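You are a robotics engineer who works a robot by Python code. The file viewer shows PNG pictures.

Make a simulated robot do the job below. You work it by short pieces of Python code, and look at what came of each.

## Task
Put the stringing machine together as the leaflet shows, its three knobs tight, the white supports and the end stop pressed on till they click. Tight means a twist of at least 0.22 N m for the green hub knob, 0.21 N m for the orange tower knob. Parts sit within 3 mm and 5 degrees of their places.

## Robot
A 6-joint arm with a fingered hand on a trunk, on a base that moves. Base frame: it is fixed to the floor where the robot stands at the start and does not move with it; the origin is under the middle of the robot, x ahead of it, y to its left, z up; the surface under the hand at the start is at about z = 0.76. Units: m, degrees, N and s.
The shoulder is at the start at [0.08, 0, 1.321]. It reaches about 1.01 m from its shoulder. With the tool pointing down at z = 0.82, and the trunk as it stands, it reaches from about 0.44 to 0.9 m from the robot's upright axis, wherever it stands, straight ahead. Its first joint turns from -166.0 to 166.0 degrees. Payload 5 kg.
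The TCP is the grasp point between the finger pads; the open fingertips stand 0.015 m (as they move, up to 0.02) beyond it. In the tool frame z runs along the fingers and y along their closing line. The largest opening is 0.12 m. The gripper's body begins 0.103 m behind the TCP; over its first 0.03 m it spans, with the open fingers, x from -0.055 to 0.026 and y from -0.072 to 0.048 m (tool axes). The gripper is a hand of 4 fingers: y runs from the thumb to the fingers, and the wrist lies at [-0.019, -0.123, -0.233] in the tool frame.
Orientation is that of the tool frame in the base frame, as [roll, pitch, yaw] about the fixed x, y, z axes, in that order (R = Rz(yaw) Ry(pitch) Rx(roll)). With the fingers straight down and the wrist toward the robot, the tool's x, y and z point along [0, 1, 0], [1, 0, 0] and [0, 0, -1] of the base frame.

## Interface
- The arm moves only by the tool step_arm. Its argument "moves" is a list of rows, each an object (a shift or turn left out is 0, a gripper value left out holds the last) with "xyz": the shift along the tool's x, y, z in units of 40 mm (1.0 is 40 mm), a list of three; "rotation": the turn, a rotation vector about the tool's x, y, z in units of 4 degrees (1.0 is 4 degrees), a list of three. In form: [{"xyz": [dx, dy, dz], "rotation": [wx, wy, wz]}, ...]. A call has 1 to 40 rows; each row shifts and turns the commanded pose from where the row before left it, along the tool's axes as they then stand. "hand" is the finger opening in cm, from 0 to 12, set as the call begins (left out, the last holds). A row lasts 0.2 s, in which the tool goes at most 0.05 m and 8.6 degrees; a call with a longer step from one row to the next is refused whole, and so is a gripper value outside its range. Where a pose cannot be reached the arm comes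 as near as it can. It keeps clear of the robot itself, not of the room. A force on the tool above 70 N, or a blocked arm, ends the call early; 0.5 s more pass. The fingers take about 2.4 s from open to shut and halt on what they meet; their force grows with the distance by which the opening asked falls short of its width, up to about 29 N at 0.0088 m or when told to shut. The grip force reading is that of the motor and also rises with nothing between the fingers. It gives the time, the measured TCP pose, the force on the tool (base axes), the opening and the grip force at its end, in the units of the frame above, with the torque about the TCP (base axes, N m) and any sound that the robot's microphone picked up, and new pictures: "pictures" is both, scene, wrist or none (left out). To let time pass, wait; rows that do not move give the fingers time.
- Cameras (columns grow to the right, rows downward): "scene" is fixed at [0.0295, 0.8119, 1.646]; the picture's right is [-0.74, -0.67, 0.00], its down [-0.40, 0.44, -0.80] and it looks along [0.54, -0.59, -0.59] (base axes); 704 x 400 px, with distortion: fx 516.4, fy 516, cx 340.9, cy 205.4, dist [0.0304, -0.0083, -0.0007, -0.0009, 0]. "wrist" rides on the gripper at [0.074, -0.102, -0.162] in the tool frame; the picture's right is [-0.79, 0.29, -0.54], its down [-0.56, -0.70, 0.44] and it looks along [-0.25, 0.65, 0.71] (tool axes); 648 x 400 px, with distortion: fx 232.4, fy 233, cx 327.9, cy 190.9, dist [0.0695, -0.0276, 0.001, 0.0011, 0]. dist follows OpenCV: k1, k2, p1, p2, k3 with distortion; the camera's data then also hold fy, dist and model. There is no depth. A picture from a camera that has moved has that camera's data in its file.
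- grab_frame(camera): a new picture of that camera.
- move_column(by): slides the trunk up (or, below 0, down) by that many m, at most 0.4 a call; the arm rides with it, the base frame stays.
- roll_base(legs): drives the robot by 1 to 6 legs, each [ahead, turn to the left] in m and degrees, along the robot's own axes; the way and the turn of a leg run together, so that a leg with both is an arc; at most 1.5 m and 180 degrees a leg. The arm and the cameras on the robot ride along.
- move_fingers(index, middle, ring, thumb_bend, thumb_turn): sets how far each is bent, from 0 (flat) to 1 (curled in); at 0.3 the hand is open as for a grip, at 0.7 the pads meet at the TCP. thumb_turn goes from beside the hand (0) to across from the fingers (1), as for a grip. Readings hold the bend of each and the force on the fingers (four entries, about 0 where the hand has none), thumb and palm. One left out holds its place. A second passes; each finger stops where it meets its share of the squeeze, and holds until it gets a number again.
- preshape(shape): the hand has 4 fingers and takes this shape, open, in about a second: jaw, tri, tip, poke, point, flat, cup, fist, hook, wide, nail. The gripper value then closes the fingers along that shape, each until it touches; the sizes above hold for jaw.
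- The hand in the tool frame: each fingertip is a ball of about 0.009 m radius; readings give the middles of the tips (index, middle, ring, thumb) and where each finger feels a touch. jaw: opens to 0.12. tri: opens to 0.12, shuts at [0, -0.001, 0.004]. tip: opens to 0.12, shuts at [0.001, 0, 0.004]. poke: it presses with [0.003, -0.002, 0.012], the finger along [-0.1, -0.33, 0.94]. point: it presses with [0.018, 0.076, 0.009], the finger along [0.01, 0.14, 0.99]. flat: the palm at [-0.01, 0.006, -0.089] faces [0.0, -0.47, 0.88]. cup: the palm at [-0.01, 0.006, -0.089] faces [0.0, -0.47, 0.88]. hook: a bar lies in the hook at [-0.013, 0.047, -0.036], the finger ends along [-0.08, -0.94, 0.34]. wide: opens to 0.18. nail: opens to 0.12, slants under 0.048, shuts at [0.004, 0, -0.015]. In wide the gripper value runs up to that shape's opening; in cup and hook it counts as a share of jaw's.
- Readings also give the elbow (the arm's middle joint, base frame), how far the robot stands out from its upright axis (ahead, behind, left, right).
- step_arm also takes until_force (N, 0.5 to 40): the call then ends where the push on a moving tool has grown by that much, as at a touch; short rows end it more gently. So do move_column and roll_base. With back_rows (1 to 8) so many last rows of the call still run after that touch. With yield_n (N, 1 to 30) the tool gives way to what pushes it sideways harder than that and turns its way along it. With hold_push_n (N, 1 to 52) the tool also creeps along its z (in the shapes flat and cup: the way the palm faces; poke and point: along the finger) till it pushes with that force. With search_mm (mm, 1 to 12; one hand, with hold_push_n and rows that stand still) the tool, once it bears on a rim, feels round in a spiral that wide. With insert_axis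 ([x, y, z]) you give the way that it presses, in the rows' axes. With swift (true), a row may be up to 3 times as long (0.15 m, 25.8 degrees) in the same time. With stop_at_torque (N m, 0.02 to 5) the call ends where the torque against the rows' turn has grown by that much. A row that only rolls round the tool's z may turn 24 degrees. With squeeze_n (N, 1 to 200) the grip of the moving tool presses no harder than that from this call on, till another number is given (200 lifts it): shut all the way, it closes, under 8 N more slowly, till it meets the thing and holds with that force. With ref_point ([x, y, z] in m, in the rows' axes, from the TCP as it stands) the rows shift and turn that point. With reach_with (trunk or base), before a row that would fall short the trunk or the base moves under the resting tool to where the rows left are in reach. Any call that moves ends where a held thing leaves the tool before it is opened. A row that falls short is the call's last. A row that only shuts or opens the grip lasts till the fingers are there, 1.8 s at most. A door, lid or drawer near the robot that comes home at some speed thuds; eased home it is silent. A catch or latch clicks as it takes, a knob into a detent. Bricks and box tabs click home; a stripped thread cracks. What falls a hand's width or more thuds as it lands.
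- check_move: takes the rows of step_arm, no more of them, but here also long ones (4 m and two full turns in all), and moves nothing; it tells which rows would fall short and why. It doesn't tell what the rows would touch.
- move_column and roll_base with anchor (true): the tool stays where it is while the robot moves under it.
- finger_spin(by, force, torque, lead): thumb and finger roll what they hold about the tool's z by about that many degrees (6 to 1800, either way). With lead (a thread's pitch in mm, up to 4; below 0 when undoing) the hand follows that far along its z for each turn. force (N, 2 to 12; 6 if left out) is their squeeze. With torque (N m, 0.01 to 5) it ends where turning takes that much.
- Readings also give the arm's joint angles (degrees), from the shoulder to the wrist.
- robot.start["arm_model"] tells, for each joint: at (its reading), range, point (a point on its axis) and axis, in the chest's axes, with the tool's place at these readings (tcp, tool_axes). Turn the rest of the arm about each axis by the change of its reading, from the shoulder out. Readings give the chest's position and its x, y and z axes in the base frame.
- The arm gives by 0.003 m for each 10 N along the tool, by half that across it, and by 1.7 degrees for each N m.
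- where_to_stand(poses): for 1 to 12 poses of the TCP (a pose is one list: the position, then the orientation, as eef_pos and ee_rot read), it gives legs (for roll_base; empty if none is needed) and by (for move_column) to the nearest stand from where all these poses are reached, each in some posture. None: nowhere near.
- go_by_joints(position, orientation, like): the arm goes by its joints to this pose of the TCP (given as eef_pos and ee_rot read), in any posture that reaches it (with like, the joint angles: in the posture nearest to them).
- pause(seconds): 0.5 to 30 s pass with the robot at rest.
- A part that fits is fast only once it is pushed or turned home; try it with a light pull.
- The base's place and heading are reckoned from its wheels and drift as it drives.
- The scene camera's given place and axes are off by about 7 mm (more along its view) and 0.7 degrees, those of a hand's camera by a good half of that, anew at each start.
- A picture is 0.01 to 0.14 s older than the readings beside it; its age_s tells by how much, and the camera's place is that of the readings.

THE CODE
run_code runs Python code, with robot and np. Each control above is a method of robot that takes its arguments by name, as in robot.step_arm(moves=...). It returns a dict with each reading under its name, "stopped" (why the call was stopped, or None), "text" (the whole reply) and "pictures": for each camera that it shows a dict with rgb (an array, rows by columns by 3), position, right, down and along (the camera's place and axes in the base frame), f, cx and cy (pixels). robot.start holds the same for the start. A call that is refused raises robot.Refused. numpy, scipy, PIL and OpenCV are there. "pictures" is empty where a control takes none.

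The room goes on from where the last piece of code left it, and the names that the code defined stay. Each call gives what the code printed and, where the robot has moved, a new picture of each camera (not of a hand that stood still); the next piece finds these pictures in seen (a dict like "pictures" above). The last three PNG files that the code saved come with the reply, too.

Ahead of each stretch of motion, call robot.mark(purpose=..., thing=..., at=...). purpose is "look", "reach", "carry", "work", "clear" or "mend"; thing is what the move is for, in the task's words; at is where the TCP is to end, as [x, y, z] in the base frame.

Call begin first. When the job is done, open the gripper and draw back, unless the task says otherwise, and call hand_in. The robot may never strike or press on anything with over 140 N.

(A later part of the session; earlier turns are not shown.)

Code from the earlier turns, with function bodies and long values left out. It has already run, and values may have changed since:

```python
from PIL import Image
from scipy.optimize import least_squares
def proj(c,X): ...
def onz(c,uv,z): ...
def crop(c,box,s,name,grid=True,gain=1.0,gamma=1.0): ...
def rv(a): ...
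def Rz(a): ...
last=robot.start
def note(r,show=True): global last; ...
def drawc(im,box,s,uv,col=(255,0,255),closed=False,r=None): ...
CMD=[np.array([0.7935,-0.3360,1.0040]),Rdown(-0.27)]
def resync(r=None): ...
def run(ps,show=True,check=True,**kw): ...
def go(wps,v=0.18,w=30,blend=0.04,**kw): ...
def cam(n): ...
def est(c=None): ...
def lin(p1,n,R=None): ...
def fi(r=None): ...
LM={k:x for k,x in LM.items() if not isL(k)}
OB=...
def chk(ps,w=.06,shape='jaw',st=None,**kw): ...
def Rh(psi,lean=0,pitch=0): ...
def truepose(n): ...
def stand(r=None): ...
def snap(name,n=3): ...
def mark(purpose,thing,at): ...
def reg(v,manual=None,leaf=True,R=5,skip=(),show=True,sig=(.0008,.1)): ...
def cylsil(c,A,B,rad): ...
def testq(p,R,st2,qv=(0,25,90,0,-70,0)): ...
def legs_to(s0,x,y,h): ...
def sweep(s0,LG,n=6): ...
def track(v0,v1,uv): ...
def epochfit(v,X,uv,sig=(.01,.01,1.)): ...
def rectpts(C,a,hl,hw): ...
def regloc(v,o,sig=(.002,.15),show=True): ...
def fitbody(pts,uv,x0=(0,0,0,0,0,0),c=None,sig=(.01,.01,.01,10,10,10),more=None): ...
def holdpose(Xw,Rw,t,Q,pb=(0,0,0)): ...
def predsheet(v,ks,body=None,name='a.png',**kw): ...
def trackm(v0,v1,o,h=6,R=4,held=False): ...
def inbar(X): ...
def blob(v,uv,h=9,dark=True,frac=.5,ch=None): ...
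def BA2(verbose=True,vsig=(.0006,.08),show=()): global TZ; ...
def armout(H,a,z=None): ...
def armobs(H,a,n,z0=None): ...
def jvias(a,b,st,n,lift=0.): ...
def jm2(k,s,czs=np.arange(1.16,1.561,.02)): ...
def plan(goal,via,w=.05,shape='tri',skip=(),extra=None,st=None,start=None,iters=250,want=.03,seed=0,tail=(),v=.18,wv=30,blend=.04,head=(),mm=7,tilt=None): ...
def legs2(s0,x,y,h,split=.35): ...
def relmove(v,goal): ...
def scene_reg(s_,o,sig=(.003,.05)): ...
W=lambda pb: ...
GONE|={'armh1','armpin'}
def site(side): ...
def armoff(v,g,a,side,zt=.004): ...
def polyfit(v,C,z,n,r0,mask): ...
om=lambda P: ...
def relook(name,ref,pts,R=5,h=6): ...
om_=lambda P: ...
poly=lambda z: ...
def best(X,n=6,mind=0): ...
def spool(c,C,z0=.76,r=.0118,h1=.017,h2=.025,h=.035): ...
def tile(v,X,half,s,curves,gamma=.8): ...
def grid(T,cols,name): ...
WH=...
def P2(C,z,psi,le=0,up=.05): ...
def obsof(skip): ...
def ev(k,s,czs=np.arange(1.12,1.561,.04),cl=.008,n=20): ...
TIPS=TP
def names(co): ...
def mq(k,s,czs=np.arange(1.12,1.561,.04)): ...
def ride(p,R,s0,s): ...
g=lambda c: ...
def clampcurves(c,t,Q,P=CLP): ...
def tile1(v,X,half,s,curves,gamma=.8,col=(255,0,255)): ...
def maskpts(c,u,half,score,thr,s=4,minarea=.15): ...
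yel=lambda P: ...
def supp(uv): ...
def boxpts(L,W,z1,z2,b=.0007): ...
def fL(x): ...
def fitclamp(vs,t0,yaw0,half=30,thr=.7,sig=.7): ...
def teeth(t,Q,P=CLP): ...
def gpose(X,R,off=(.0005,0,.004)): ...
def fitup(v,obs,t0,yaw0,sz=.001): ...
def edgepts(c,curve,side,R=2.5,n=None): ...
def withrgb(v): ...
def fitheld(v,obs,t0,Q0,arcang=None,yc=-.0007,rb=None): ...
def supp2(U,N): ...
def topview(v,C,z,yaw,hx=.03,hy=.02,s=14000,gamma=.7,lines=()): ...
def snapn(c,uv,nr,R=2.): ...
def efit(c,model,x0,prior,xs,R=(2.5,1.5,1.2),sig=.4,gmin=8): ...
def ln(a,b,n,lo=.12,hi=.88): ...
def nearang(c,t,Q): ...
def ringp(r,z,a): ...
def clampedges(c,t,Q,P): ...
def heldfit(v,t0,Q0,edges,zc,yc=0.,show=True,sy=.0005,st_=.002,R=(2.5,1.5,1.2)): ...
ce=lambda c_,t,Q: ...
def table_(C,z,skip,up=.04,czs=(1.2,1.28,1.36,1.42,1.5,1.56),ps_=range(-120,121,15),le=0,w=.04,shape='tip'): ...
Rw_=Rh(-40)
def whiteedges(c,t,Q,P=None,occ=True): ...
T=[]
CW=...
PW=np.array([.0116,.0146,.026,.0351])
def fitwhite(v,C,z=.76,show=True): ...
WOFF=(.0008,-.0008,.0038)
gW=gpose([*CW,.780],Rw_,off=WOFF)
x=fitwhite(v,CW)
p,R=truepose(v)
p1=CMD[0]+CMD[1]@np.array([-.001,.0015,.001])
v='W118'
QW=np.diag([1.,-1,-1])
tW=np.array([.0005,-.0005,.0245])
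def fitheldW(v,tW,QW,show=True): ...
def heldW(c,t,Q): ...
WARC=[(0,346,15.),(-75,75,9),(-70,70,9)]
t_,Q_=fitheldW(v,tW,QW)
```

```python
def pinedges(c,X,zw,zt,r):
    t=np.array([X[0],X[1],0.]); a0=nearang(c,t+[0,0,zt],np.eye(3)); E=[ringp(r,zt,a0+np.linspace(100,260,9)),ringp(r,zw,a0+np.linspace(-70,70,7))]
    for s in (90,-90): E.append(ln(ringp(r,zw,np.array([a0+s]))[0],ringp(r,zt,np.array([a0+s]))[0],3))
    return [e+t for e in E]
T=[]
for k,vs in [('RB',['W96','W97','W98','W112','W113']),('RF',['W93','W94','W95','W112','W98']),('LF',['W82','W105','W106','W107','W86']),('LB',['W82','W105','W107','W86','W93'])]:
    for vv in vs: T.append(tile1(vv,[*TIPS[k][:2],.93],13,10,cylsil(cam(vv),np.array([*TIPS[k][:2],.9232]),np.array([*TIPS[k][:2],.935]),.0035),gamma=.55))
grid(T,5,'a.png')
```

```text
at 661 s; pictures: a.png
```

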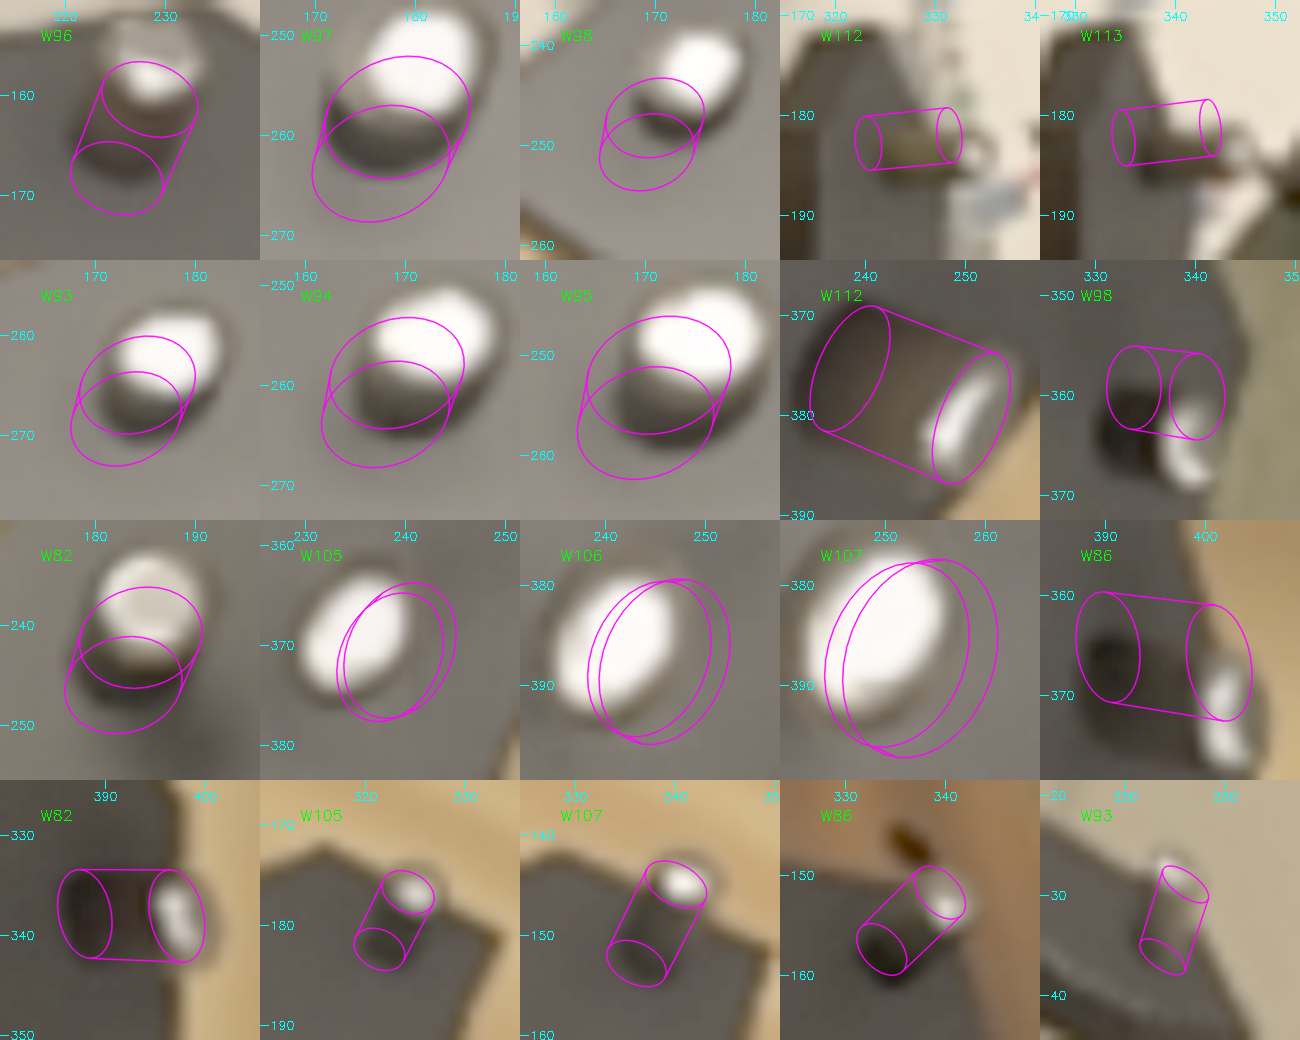

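```python
def trin(obs):
    f=lambda X:np.concatenate([proj(cam(v),X)[0]-uv for v,uv in obs.items()]); v0=list(obs)[0]
    s=least_squares(f,onz(cam(v0),np.array(obs[v0],float),.93),x_scale=.001); print(s.x.round(4),s.fun.round(1)); return s.x
trin({'W97':(180.3,253),'W98':(174.5,242.7),'W112':(334.3,183.6),'W113':(346.8,183.2)})
trin({'W96':(228.5,155.7),'W97':(180.3,253),'W98':(174.5,242.7)})
trin({'W112':(251.5,380.5),'W98':(339.5,365)})
trin({'W82':(185.5,237.7),'W86':(402.5,371)})
trin({'W82':(397.8,338.5),'W86':(340,152.5),'W93':(254.3,27.8)})
print(onz(cam('W105'),np.array((235.2,369.)),.936),onz(cam('W105'),np.array((325,176.3)),.936))
def heldW(c,t,Q):
    r,h1,h2,h=PW; a0=nearang(c,t,Q); F=lambda X:X@Q.T+t
    return [F(e) for e in [ringp(r,h,a0+np.linspace(*WARC[0])),ringp(r,0,a0+np.linspace(*WARC[1])),ringp(r,h1,a0+np.linspace(*WARC[2]))]]
c_=withrgb('W118'); a0=nearang(c_,t_,Q_); print([(a_,proj(c_,ringp(.0116,.035,np.array([a0+a_]))@Q_.T+t_)[0].round().tolist()) for a_ in range(0,360,30)])
```

```text
[ 0.7945 -0.0225  0.9378] [ 0.8 -1.1 -1.4  0.9 -0.  -0.1 -0.4 -0.4]
[ 0.7947 -0.0213  0.9395] [ 3.4  0.6 -0.4 -0.1 -2.7  1.2]
[ 0.5946 -0.027   0.9383] [-0.4 -0.6  1.2 -0.1]
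[0.5763 0.2634 0.937 ] [-0.6 -0.7 -0.1 -0.8]
[0.776  0.2727 0.9363] [-0.7 -0.7  0.6 -0.3  1.2  0.2]
[0.5774 0.2646 0.936 ] [0.7776 0.2725 0.936 ]
[(0, [330.0, 240.0]), (30, [335.0, 245.0]), (60, [342.0, 248.0]), (90, [347.0, 246.0]), (120, [350.0, 242.0]), (150, [350.0, 235.0]), (180, [348.0, 228.0]), (210, [343.0, 223.0]), (240, [337.0, 221.0]), (270, [332.0, 222.0]), (300, [328.0, 226.0]), (330, [328.0, 233.0])]
at 661 s; pictures: none, as the robot has not moved
```

```python
WARC=[(110,340,16),(-85,-10,7),(-85,-20,6)]
tW,QW=fitheldW('W118',t_,Q_,show=False)
OB.pop('wB'); GONE.add('wB')
ZT=.9372; ZW=.9235
PIN={'RB':np.array([.7945,-.0222]),'RF':np.array([.5945,-.0305]),'LF':np.array([.5774,.2643]),'LB':np.array([.7776,.2725])}
def upright(X,t,Q,psi):
    "hand pose that stands the held round part upright with its base at X"
    R0=Rh(psi); a=R0@Q[:,2]; ax=np.cross(a,[0,0,1.]); R=rv(ax/max(np.linalg.norm(ax),1e-9)*np.arcsin(min(1,np.linalg.norm(ax))))@R0
    return np.array(X,float)-R@t,R
XW=lambda t,Q:np.array([[*(t+Q@[0,0,z]),.0145] for z in (.009,.026)])
CMD[0],CMD[1]=est()
hov=upright([*PIN['RB'],ZT+.016],tW,QW,-20)
ps=plan(hov,[(np.array([.79,-.25,.95]),Rh(-30))],w=.02,shape='tip',skip=('table','pRB','eRB'),extra=XW(tW,QW),head=[(CMD[0]+[0,0,.04],CMD[1])],tail=[(hov[0]+[0,-.025,.02],hov[1])],iters=100,v=.2,want=.028,mm=9,blend=.03,tilt=0)
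chk(ps[4:],.02,'tip',stand(),extra=XW(tW,QW),tipskip=())
mark('carry','white support',hov[0]-[0,0,.03])
r=run(ps); fi()
v='W119'; snap(v); reg(v); tW,QW=fitheldW(v,tW,QW,show=False); c=cam(v); p,R=truepose(v); tw,Qw=p+R@tW,R@QW; print(tw,Qw[:,2])
pinc=lambda c,X:cylsil(c,np.array([X[0],X[1],ZW]),np.array([X[0],X[1],ZT-.001]),.0035)
grid([tile1(v,tw+[0,0,.0],42,9,heldW(c,tw,Qw)+pinc(c,PIN['RB']),gamma=.6),tile1(v,tw+[0,0,.0],42,9,[],gamma=.6)],2,'a.png')
Image.fromarray(c['rgb']).resize((1296,800)).save('b.png')
```

```text
W118 shift [ 0.2 -0.3 -0.5] rot [-1.6  0.9  0. ] sd [0.4 0.6 0.8] [1.3 0.6 5. ] med 0.20
  waist [0.0009 0.0004 0.0045] axis [ 0.001  0.038 -0.999] yc 0.0
rows 15 min joint margin 29 at 14 [(0.025, 'mR2', 'held', 14), (0.057, 'leaflet', 'tip', 3), (0.057, 'mR0', 'tip', 10), (0.062, 'knR', 'tip', 11)]
via [([0.807, -0.297, 0.885], -33, 0)] len 0.48
rows 11 min joint margin 29 at 10 [(0.011, 'pRB', 'held', 10), (0.025, 'eRB', 'held', 10), (0.025, 'mR2', 'held', 10), (0.057, 'mR0', 'tip', 6)]
t 664.8 pos [0.7929, -0.0306, 0.979] rot [178.1, -0.2, 69.8] F [0.2, 0.3, -0.3] T [0.01, 0.02, -0.01] w 0.015 ff 19.6 q [-51.1, 5.5, 0.0, 109.9, -20.2, -81.8, 30.4] stop None
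{'touch': [[0.002, 0.0119, 0.0032], None, None, [0.0003, -0.0105, 0.0013]], "joints allow a turn about the tool's z of": [60.0, -130.0]}
   meas-cmd mm [-0.2 -2.6  1.3] deg [0.24 0.23 0.35]
   tips [0.0019, 0.0162, 0.0047] [-0.0114, -0.0035, -0.0694] [0.0007, -0.0162, 0.0031] forces [19.0, 0.1, 0.0, 0.1, 18.2, 0.0] bend [0.65, 1.0, 1.0, 0.65, 1.0]
reg W119 ['leafTL', 'wBL'] 0 rms 0.29 corr mm [-0.6 -0.2 -0.6] [-0.04  0.12  0.  ]
W119 shift [ 0.7 -0.9 -1.1] rot [-0.7 -0.4 -0. ] sd [0.4 0.6 0.8] [1.1 0.5 5. ] med 0.19
  waist [ 0.0016 -0.0005  0.0035] axis [ 0.008  0.027 -1.   ] yc 0.0
[ 0.7921 -0.0243  0.9555] [-0.0026  0.0042  1.    ]
at 665 s; pictures: scene, wrist, a.png, b.png
```

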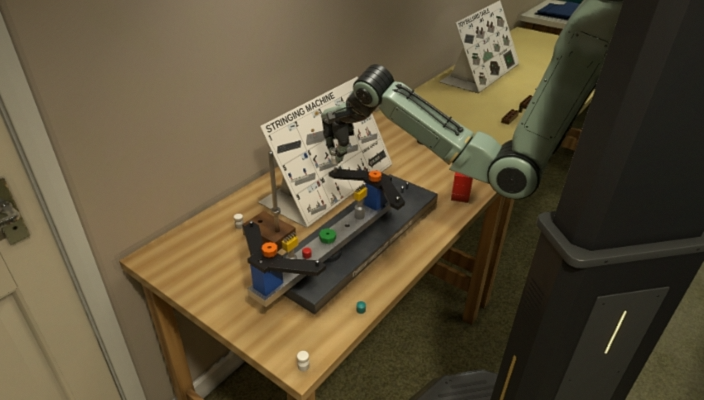

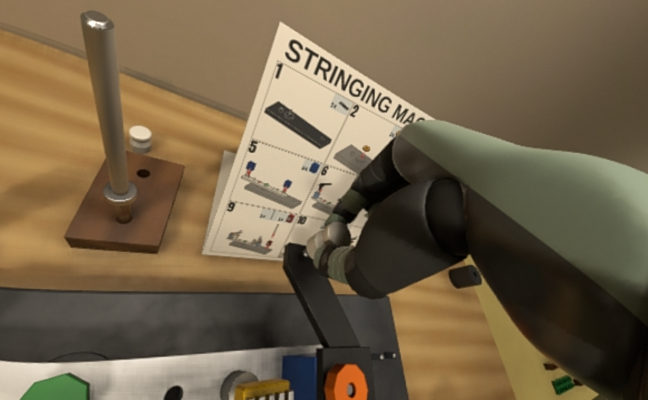

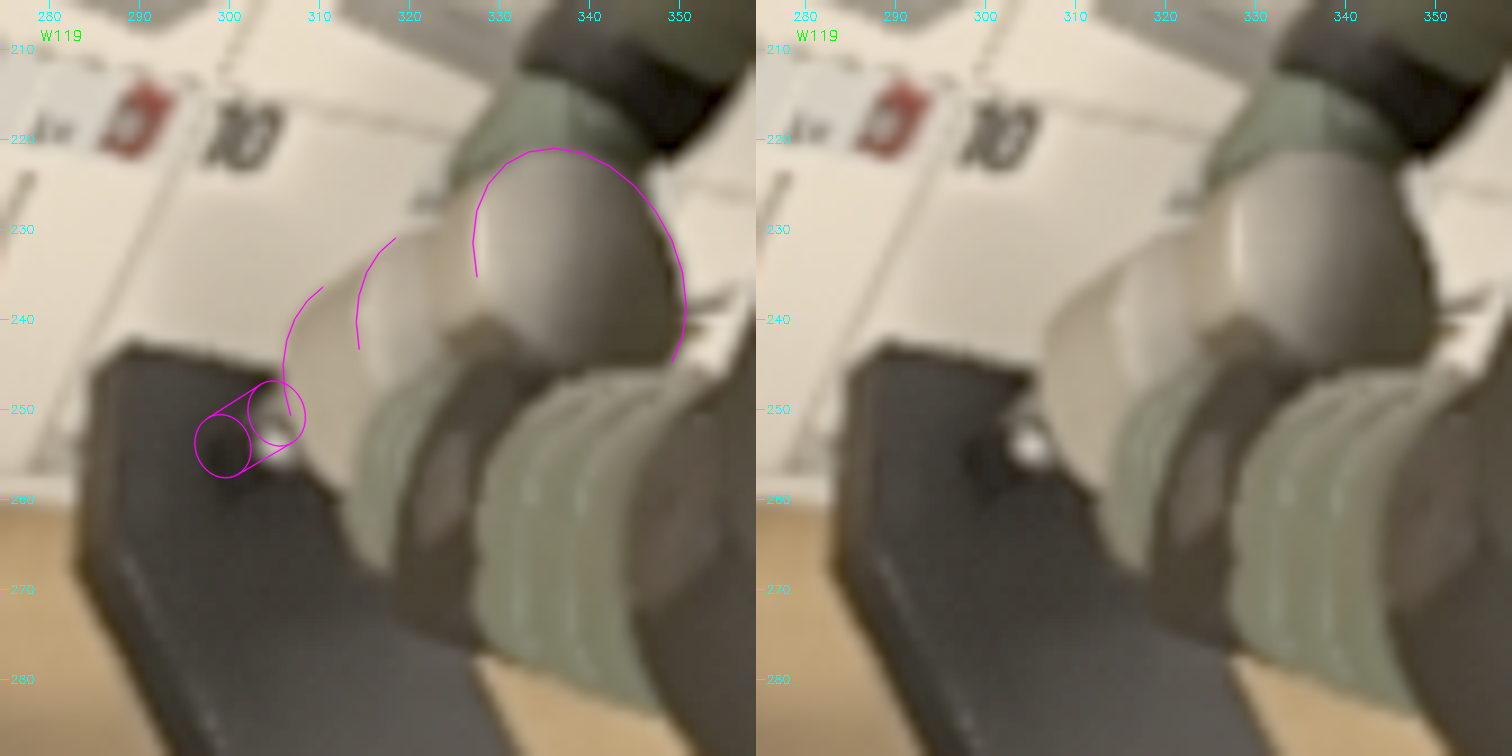

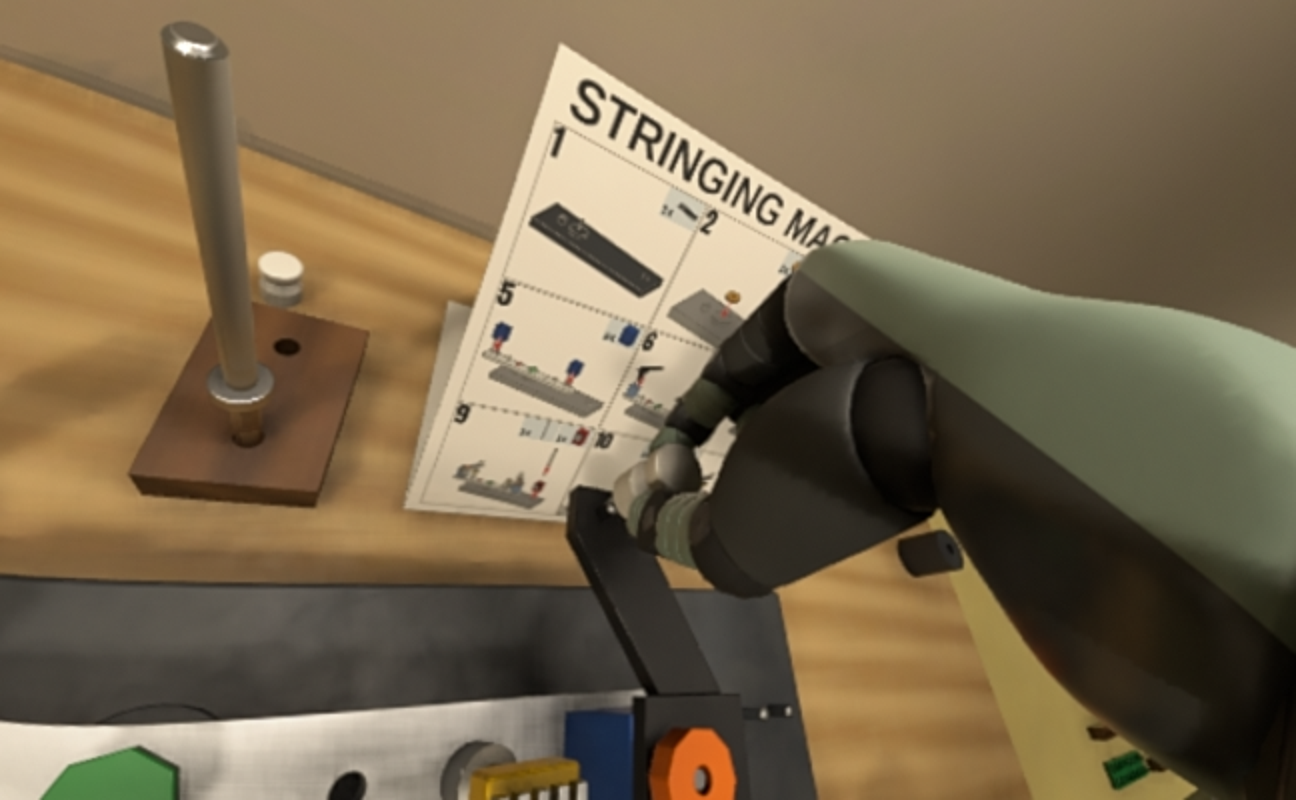

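```python
def enh(v,X,half,s,curves=(),lo=None,hi=None):
    c=cam(v); u=proj(c,np.array(X))[0].round().astype(int); bx=np.array((u[0]-half,u[1]-half,u[0]+half,u[1]+half)); g_=c['rgb'].astype(float); m=np.median(g_[u[1]-7:u[1]+8,u[0]-9:u[0]-2]); lo=lo or .45*m; hi=hi or 2.2*m
    im=crop((np.clip((g_-lo)/(hi-lo),0,1)**.7*255).astype(np.uint8),bx,s,None)
    for X_ in curves: drawc(im,bx,s,proj(c,X_),(255,0,255))
    return im
snap('W119',8); reg('W119'); v='W119'; c=cam(v)
Pq=onz(c,np.array((305.8,252.3)),ZT-.001)[:2]; print(Pq,onz(c,np.array((299.8,255.6)),ZW))
def wingend(X,k):
    su=1 if k[1]=='B' else -1; sv=-1 if k[0]=='L' else 1; Rb_=Rz(3.1); return np.array([[.0133*su,-.013*sv,0],[.0133*su,.0133*sv,0],[-.009*su,.0133*sv,0]])@Rb_.T+[X[0],X[1],ZW]
grid([enh(v,[*Pq,.93],22,18,pinc(c,Pq)+[wingend(Pq,'RB')]),enh(v,[*Pq,.93],22,18),enh('W105',[*PIN['LB'],.93],22,18,pinc(cam('W105'),PIN['LB'])+[wingend(PIN['LB'],'LB')]),enh('W98',[*PIN['RB'],.93],36,11,pinc(cam('W98'),PIN['RB'])+[wingend(PIN['RB'],'RB')])],2,'a.png')
```

```text
reg W119 ['leafTL', 'wBL'] 0 rms 0.29 corr mm [-0.6 -0.2 -0.6] [-0.04  0.12  0.  ]
[ 0.7928 -0.0229] [ 0.793  -0.0229  0.9235]
at 665 s; pictures: a.png
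```

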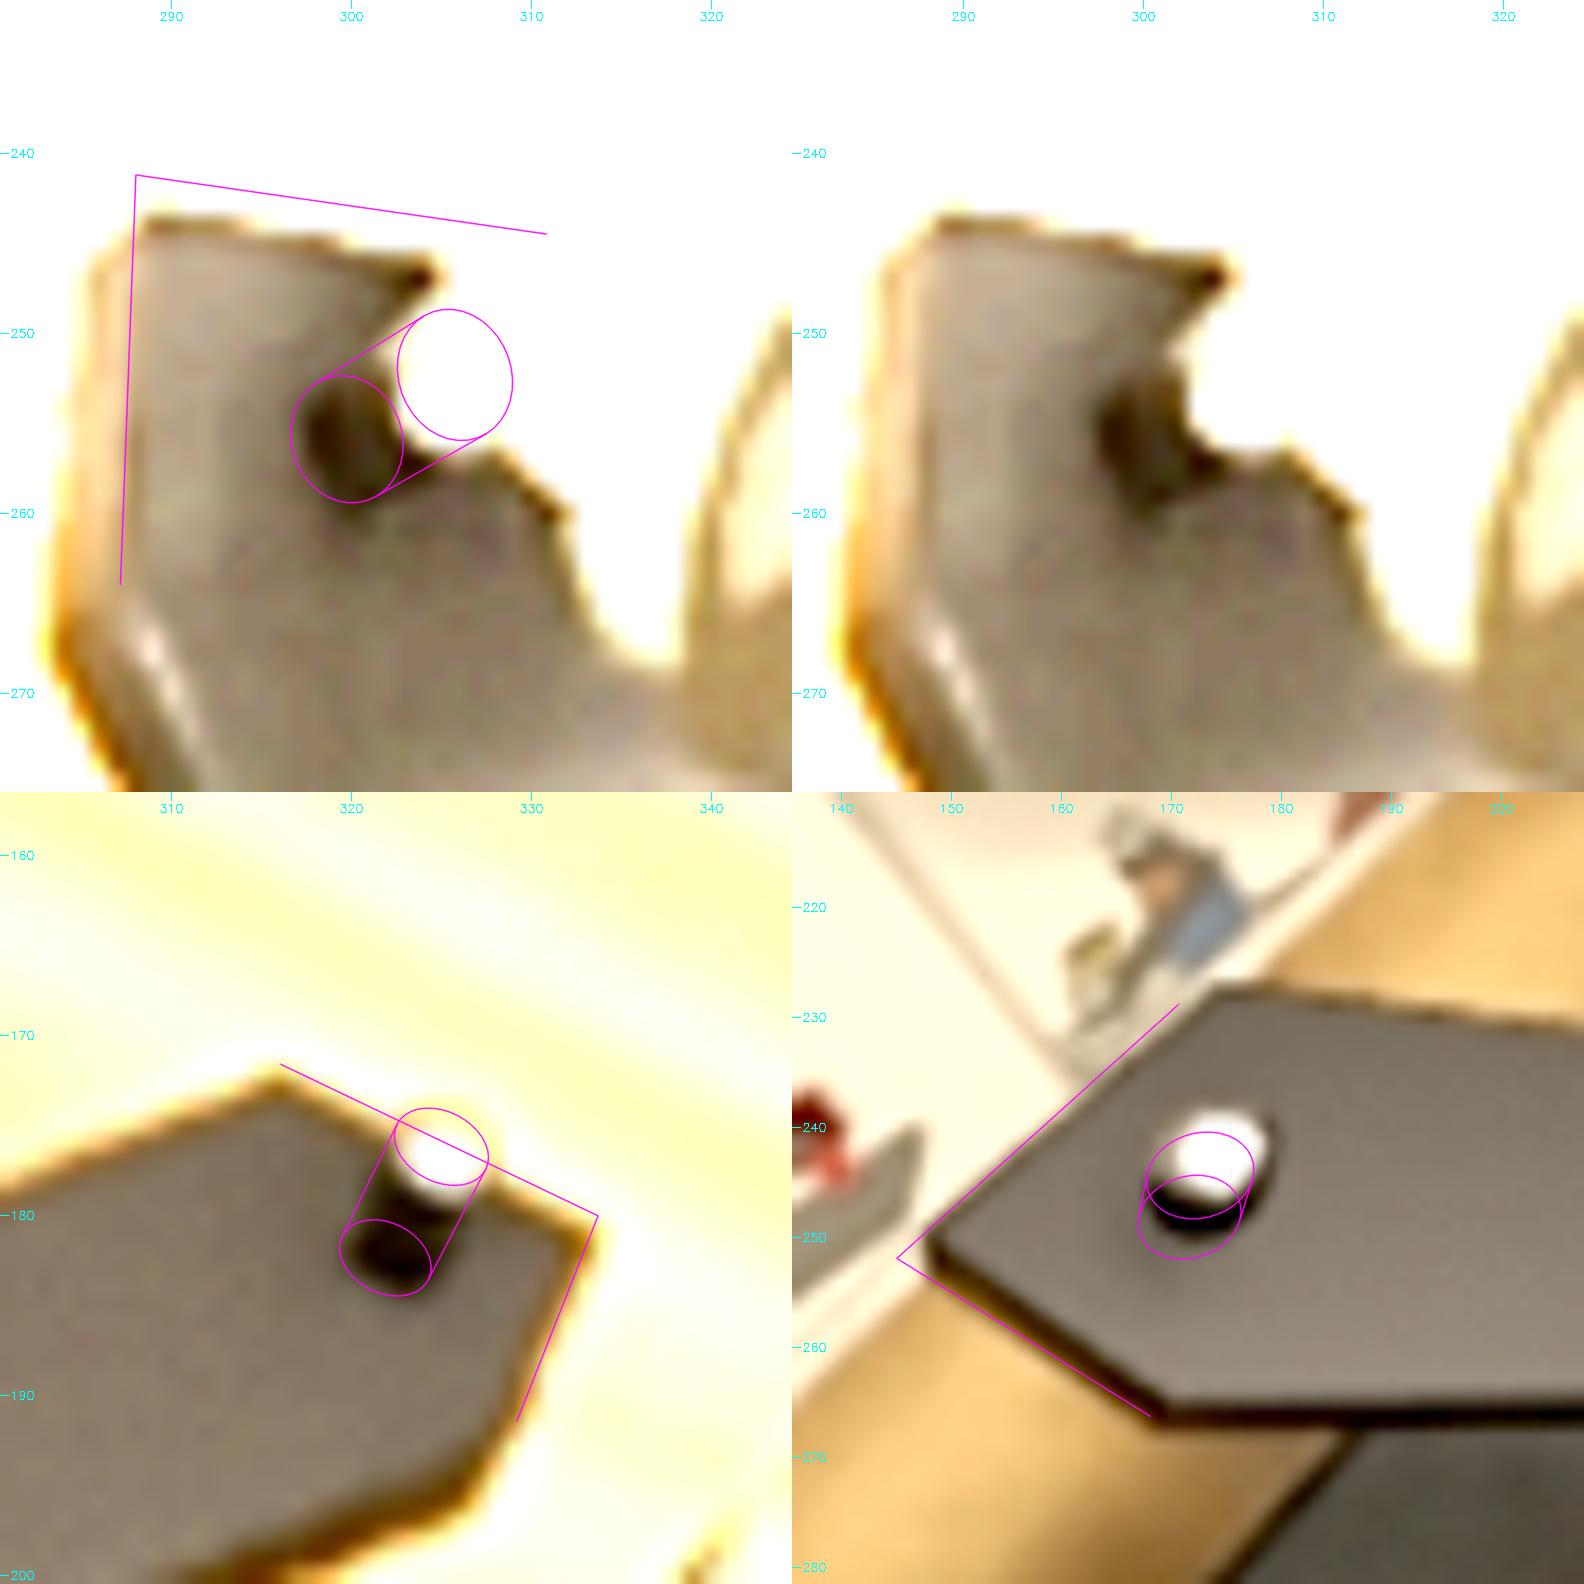

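```python
QW=rv(np.radians([1.9,-.25,0]))@np.diag([1.,-1,-1]); print(QW[:,2]); tW=np.array([.0012,0,.004])-QW@[0,0,.02]
Pq=np.array([.7929,-.0229]); c=cam('W119')
def setpts(v,d):
    c=cam(v)
    for k,(uv,z) in d.items(): LM[k]=onz(c,np.array(uv,float),z); GONE.add(k)
    return {k:x[0] for k,x in d.items()}
pt=setpts('W119',{'_e1':((288,243.5),ZW),'_e2':((283.5,267),.915),'_hb':((318,347.5),.926),'_lbl':((202.5,254),.762),'_h2':((143.5,173),.795),'_bk':((65.5,237),.795),'_ltl':((280.5,22.5),1.025),'_hb2':((368.5,347.5),.926)})
CMD[0],CMD[1]=truepose('W119')
r=go([upright([*Pq,ZT+.0035],tW,QW,-20)],v=.04)
o120=relook('W120','W119',pt)
def wcheck(v,Pq,k):
    c=cam(v); p,R=truepose(v); tw,Qw=p+R@tW,R@QW; print('base',tw.round(4),'off mm',((tw[:2]-Pq)*1e3).round(1),'axis',Qw[:,2].round(3))
    cv_=heldW(c,tw,Qw)+pinc(c,Pq)+[wingend(Pq,k)]
    grid([tile1(v,tw+[0,0,.008],36,11,cv_,gamma=.6),tile1(v,tw+[0,0,.008],36,11,[],gamma=.6)],2,'a.png'); return tw
wcheck('W120',Pq,'RB')
```

```text
[ 0.0044  0.0332 -0.9994]
t 666.0 pos [0.7925, -0.0284, 0.9659] rot [177.7, -0.1, 69.3] F [0.9, 0.1, 0.0] T [0.0, 0.0, -0.01] w 0.015 ff 20.3 q [-51.8, 4.8, 0.0, 108.0, -21.4, -79.6, 32.3] stop None
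{'touch': [[0.0026, 0.0123, 0.0028], None, None, [-0.0004, -0.0097, 0.001]], "joints allow a turn about the tool's z of": [70.0, -130.0]}
   meas-cmd mm [0.7 0.8 1.2] deg [-0.28 -0.32 -0.16]
regloc W120 [-0.2 -1.  -0. ] [-0.01  0.29  0.04] {'_e1': [0.1, 0.0], '_e2': [-0.5, -0.5], '_hb': [0.6, 0.1], '_lbl': [-0.3, 0.1], '_h2': [-0.1, 0.1], '_bk': [0.1, -0.0], '_ltl': [0.0, 0.0], '_hb2': [-0.0, 0.0]}
base [ 0.7922 -0.0229  0.9409] off mm [-0.7  0. ] axis [-0.003  0.006  1.   ]
at 666 s; pictures: scene, wrist, a.png
```

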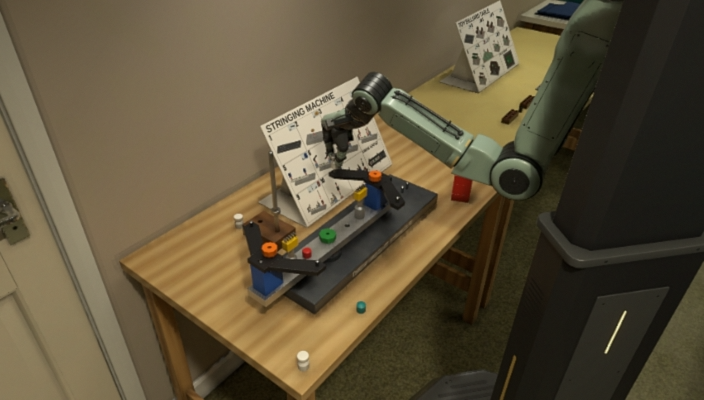

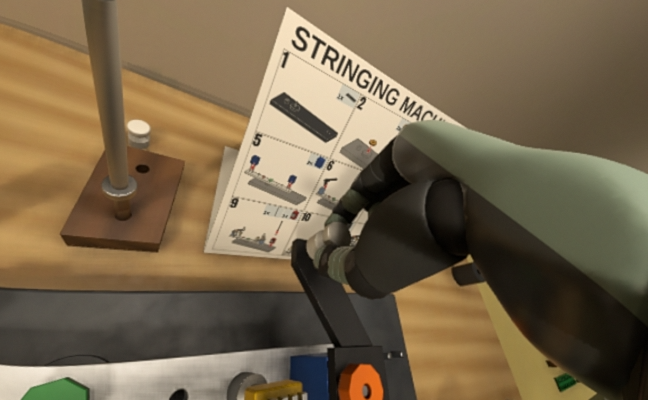

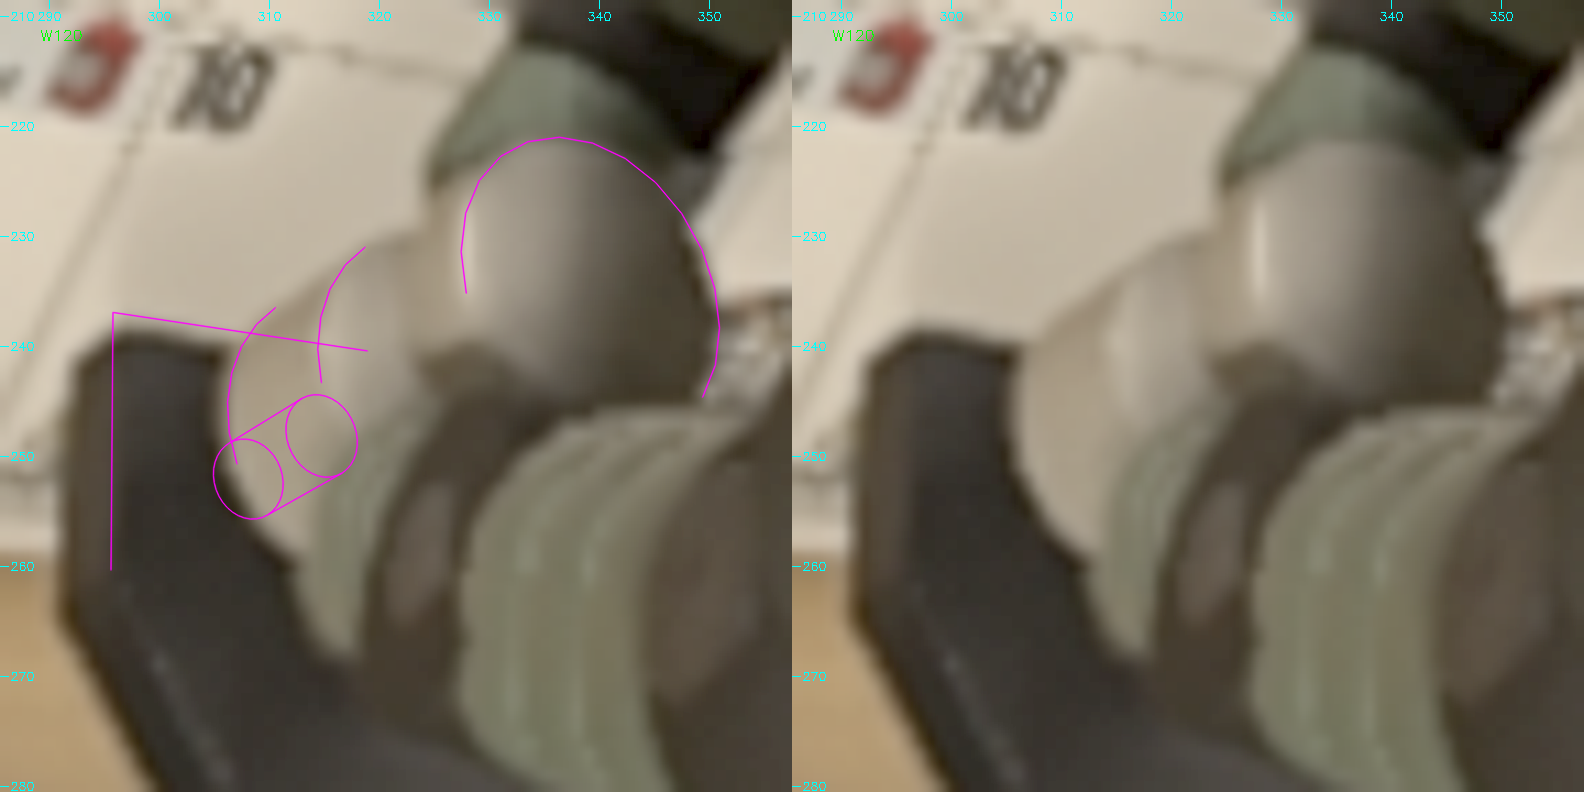

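```python
tW=tW+[.0004,0,0]
CMD[0],CMD[1]=truepose('W120')
p1,R1=upright([*Pq,ZT+.0015],tW,QW,-20); p2,_=upright([*Pq,ZW-.002],tW,QW,-20)
ps=lin(p1,1,R1)+[(p1+(p2-p1)*k/7,R1) for k in range(1,8)]
r=run(ps,until_force=4); fi(); print([l for l in r['text'].split('\n') if 'sound' in l or 'click' in l or 'heard' in l])
o121=relook('W121','W120',o120); tw=wcheck('W121',Pq,'RB')
```

```text
t 667.3 pos [0.7934, -0.0272, 0.963] rot [177.9, -0.7, 69.4] F [-0.4, 0.3, 0.5] T [-0.01, -0.01, -0.01] w 0.0149 ff 20.0 q [-51.4, 4.8, 0.0, 107.6, -20.7, -79.0, 32.4] stop stopped in row 4: the force on the tool changed by as much as was asked; the commanded pose now lies on the row's line, as far along as the tool got
{'touch': [[0.0015, 0.0119, 0.0022], None, None, [0.0003, -0.0098, 0.0019]], "joints allow a turn about the tool's z of": [70.0, -130.0], 'stopped in row 4': "the force on the tool changed by as much as was asked; the commanded pose now lies on the row's line, as far along as the tool got"}
   tips [0.0019, 0.0162, 0.0047] [-0.0114, -0.0035, -0.0694] [0.0007, -0.0162, 0.0031] forces [19.3, 0.1, 0.0, 0.0, 18.8, 0.1] bend [0.65, 1.0, 1.0, 0.65, 1.0]
[]
regloc W121 [-0.6 -0.6  0.9] [-0.    0.13  0.05] {'_e1': [0.1, -0.1], '_e2': [-0.3, -0.3], '_hb': [0.6, 0.6], '_lbl': [-0.5, 0.1], '_h2': [-0.0, 0.3], '_bk': [0.2, -0.1], '_ltl': [0.1, -0.0], '_hb2': [-0.2, -0.2]}
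base [ 0.7936 -0.0219  0.9386] off mm [0.7 1. ] axis [-0.004 -0.006  1.   ]
at 667 s; pictures: scene, wrist, a.png
```

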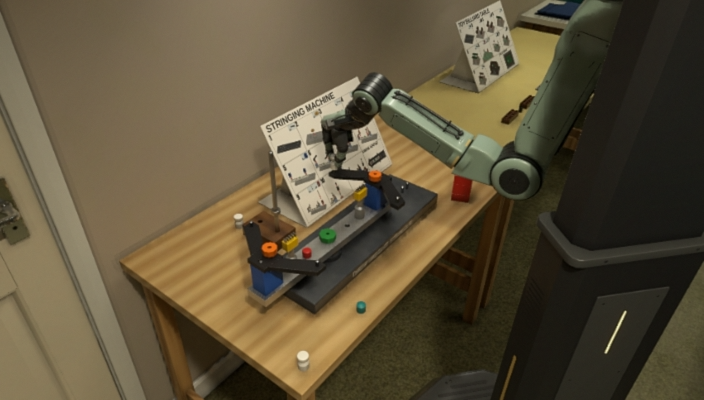

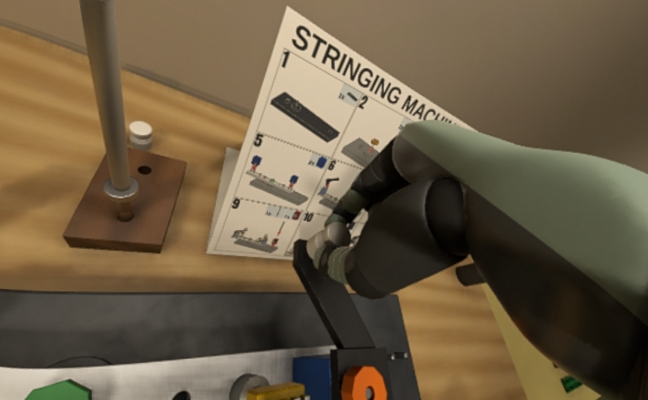

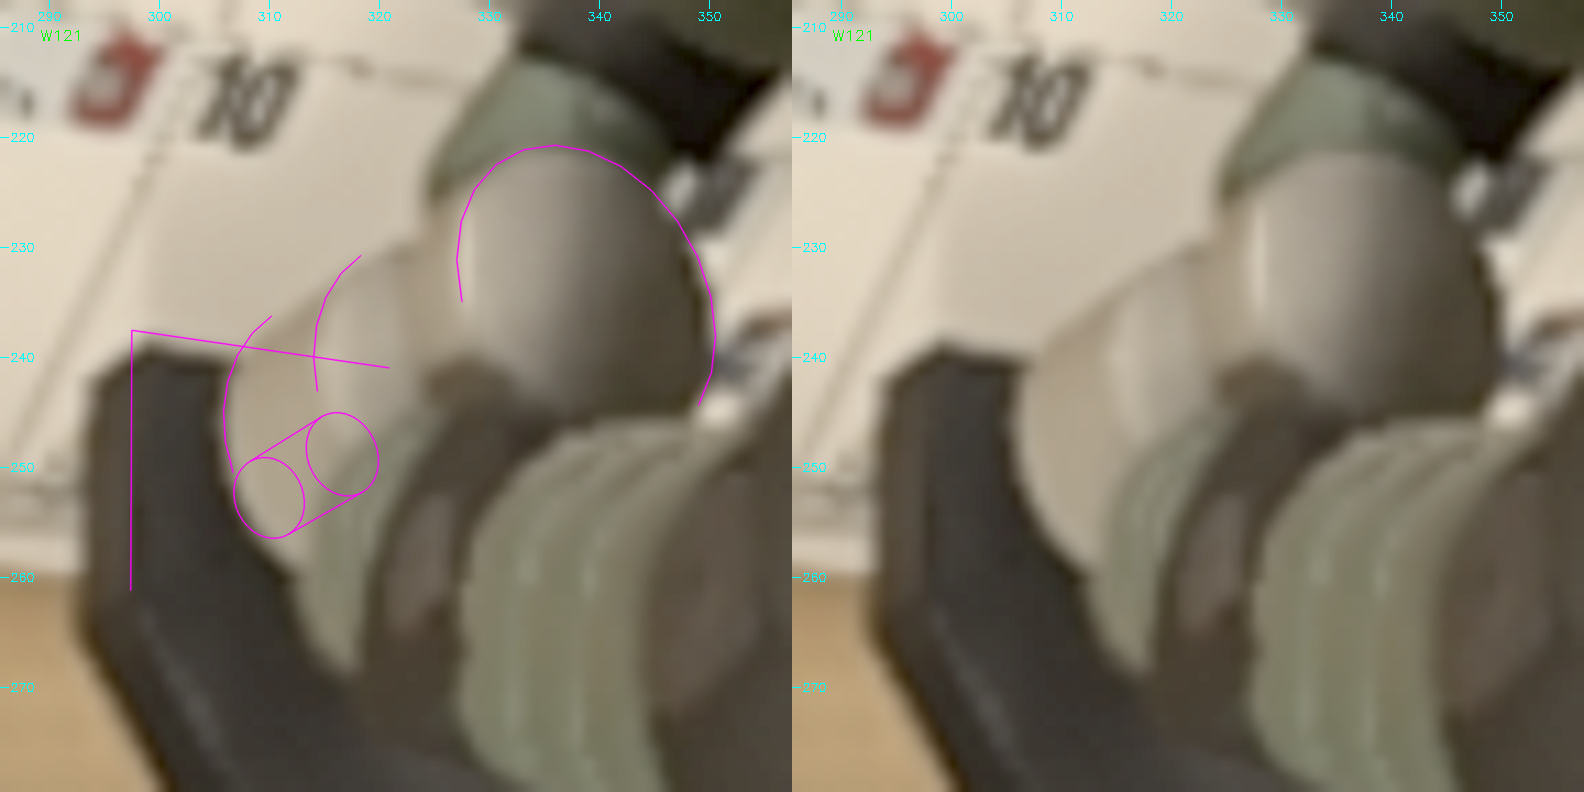

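```python
def heard(r): print({k:r[k] for k in r if k not in robot.start and k not in('pictures','touch') and 'joints allow' not in k})
CMD[0],CMD[1]=truepose('W121')
p1,R1=upright([*Pq,.9386],tW,QW,-20)
mark('work','white support',p1-[0,0,.015])
r=run(lin(p1,2,R1),show=False)
ax=(CMD[1].T@[0,0,-1.]).round(4).tolist()
r=robot.step_arm(moves=[{}]*10,hold_push_n=18,search_mm=3,insert_axis=ax); note(r); fi(); heard(r); resync()
o122=relook('W122','W121',o121); tw=wcheck('W122',Pq,'RB')
```

```text
{'touch': [[0.0015, 0.0124, 0.0022], None, None, [0.0012, -0.01, 0.0022]], "joints allow a turn about the tool's z of": [70.0, -130.0]}
t 683.7 pos [0.793, -0.0293, 0.9486] rot [177.1, -0.4, 69.3] F [-2.8, -0.5, 3.1] T [0.02, -0.03, -0.05] w 0.0155 ff 20.4 q [-51.9, 3.9, 0.0, 106.0, -21.9, -76.2, 33.8] stop stopped in row 10: it sank and bears again, or is held from two sides; the commanded pose is now the measured one
   tips [0.0022, 0.0142, 0.0042] [-0.0114, -0.0035, -0.0694] [-0.0012, -0.0162, 0.0031] forces [20.7, 0.1, 0.0, 0.0, 22.0, 0.0] bend [0.67, 1.0, 1.0, 0.65, 1.0]
{'mean force': [-0.29, 0.08, 5.21], 'the tool went since the first touch': [0.0, 0.0011, -0.0013], 'heard': 'snap', 'stopped in row 10': 'it sank and bears again, or is held from two sides; the commanded pose is now the measured one'}
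regloc W122 [ 0.2 -0.1  1.6] [-0.01  0.26  0.07] {'_e1': [0.9, -0.2], '_e2': [-0.5, -2.0], '_hb': [0.9, 0.1], '_lbl': [-0.5, 0.1], '_h2': [-0.3, 0.3], '_bk': [0.2, -0.0], '_hb2': [-0.3, 0.2]}
base [ 0.7933 -0.0222  0.925 ] off mm [0.4 0.7] axis [-0.015  0.004  1.   ]
at 684 s; pictures: scene, wrist, a.png
```

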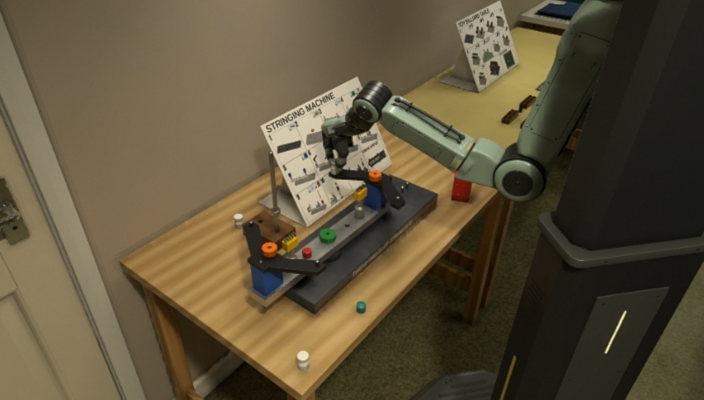

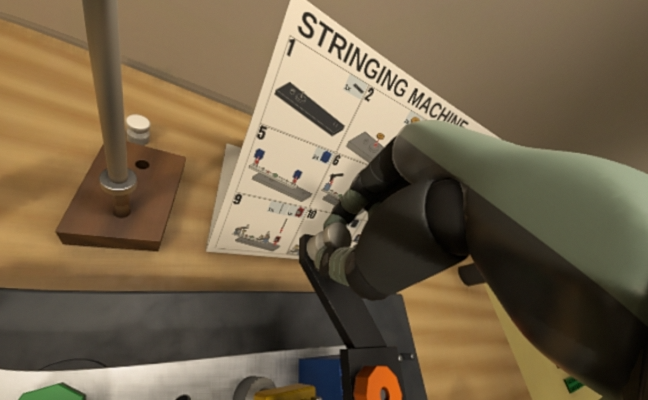

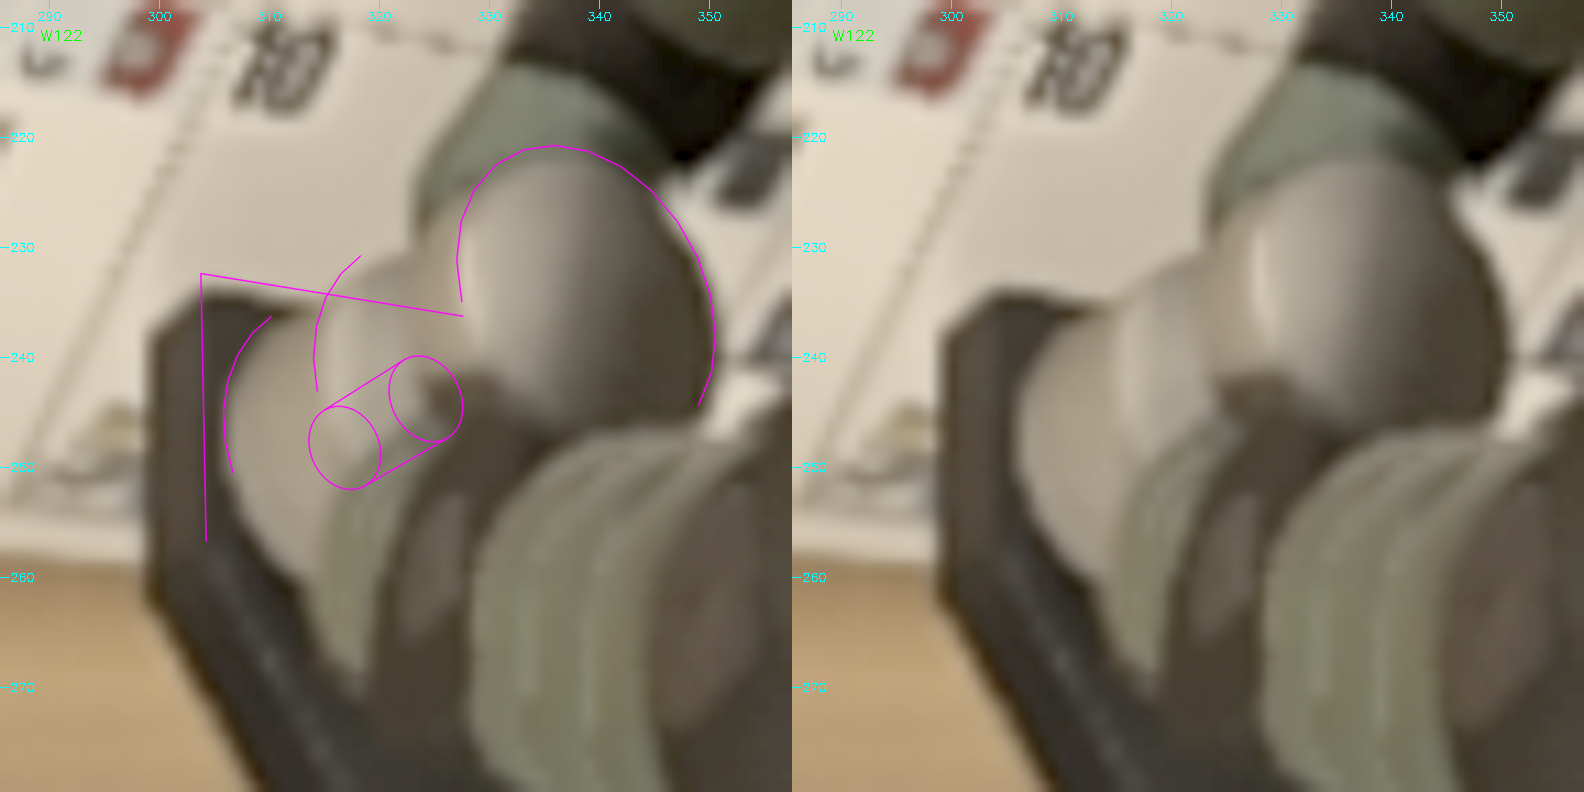

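```python
def pullcheck(F=6.5,d=.004):
    z0=last['eef_pos'][2]
    r=run(lin(CMD[0]+[0,0,d],4),until_force=F); heard(r); print('rose mm',round((r['eef_pos'][2]-z0)*1e3,1)); return r
r=pullcheck(); fi()
o123=relook('W123','W122',{k:x for k,x in o122.items() if k!='_e2'}); tw=wcheck('W123',Pq,'RB')
```

```text
t 684.8 pos [0.7931, -0.029, 0.9489] rot [177.2, -0.4, 69.3] F [-3.3, -2.3, -4.4] T [-0.05, -0.01, -0.02] w 0.0152 ff 20.1 q [-52.0, 3.9, 0.0, 106.0, -22.0, -76.4, 33.8] stop None
{'touch': [[0.002, 0.01, 0.0038], None, None, [0.0006, -0.0112, 0.0014]], "joints allow a turn about the tool's z of": [70.0, -140.0]}
   meas-cmd mm [ 0.1  0.3 -3.7] deg [0.03 0.09 0.  ]
{}
rose mm 0.3
   tips [0.0022, 0.0142, 0.0042] [-0.0114, -0.0035, -0.0694] [-0.0012, -0.0162, 0.0031] forces [19.0, 0.0, 0.0, 0.0, 21.1, 0.1] bend [0.66, 1.0, 1.0, 0.65, 1.0]
regloc W123 [-0.4 -0.9  1.7] [0.11 0.19 0.1 ] {'_e1': [0.6, -0.4], '_hb': [0.5, -0.1], '_lbl': [-0.7, 0.0], '_h2': [-0.3, 0.4], '_bk': [0.1, -0.0], '_hb2': [-0.6, 0.3]}
base [ 0.7931 -0.0224  0.9253] off mm [0.2 0.5] axis [-0.014  0.003  1.   ]
at 685 s; pictures: scene, wrist, a.png
```

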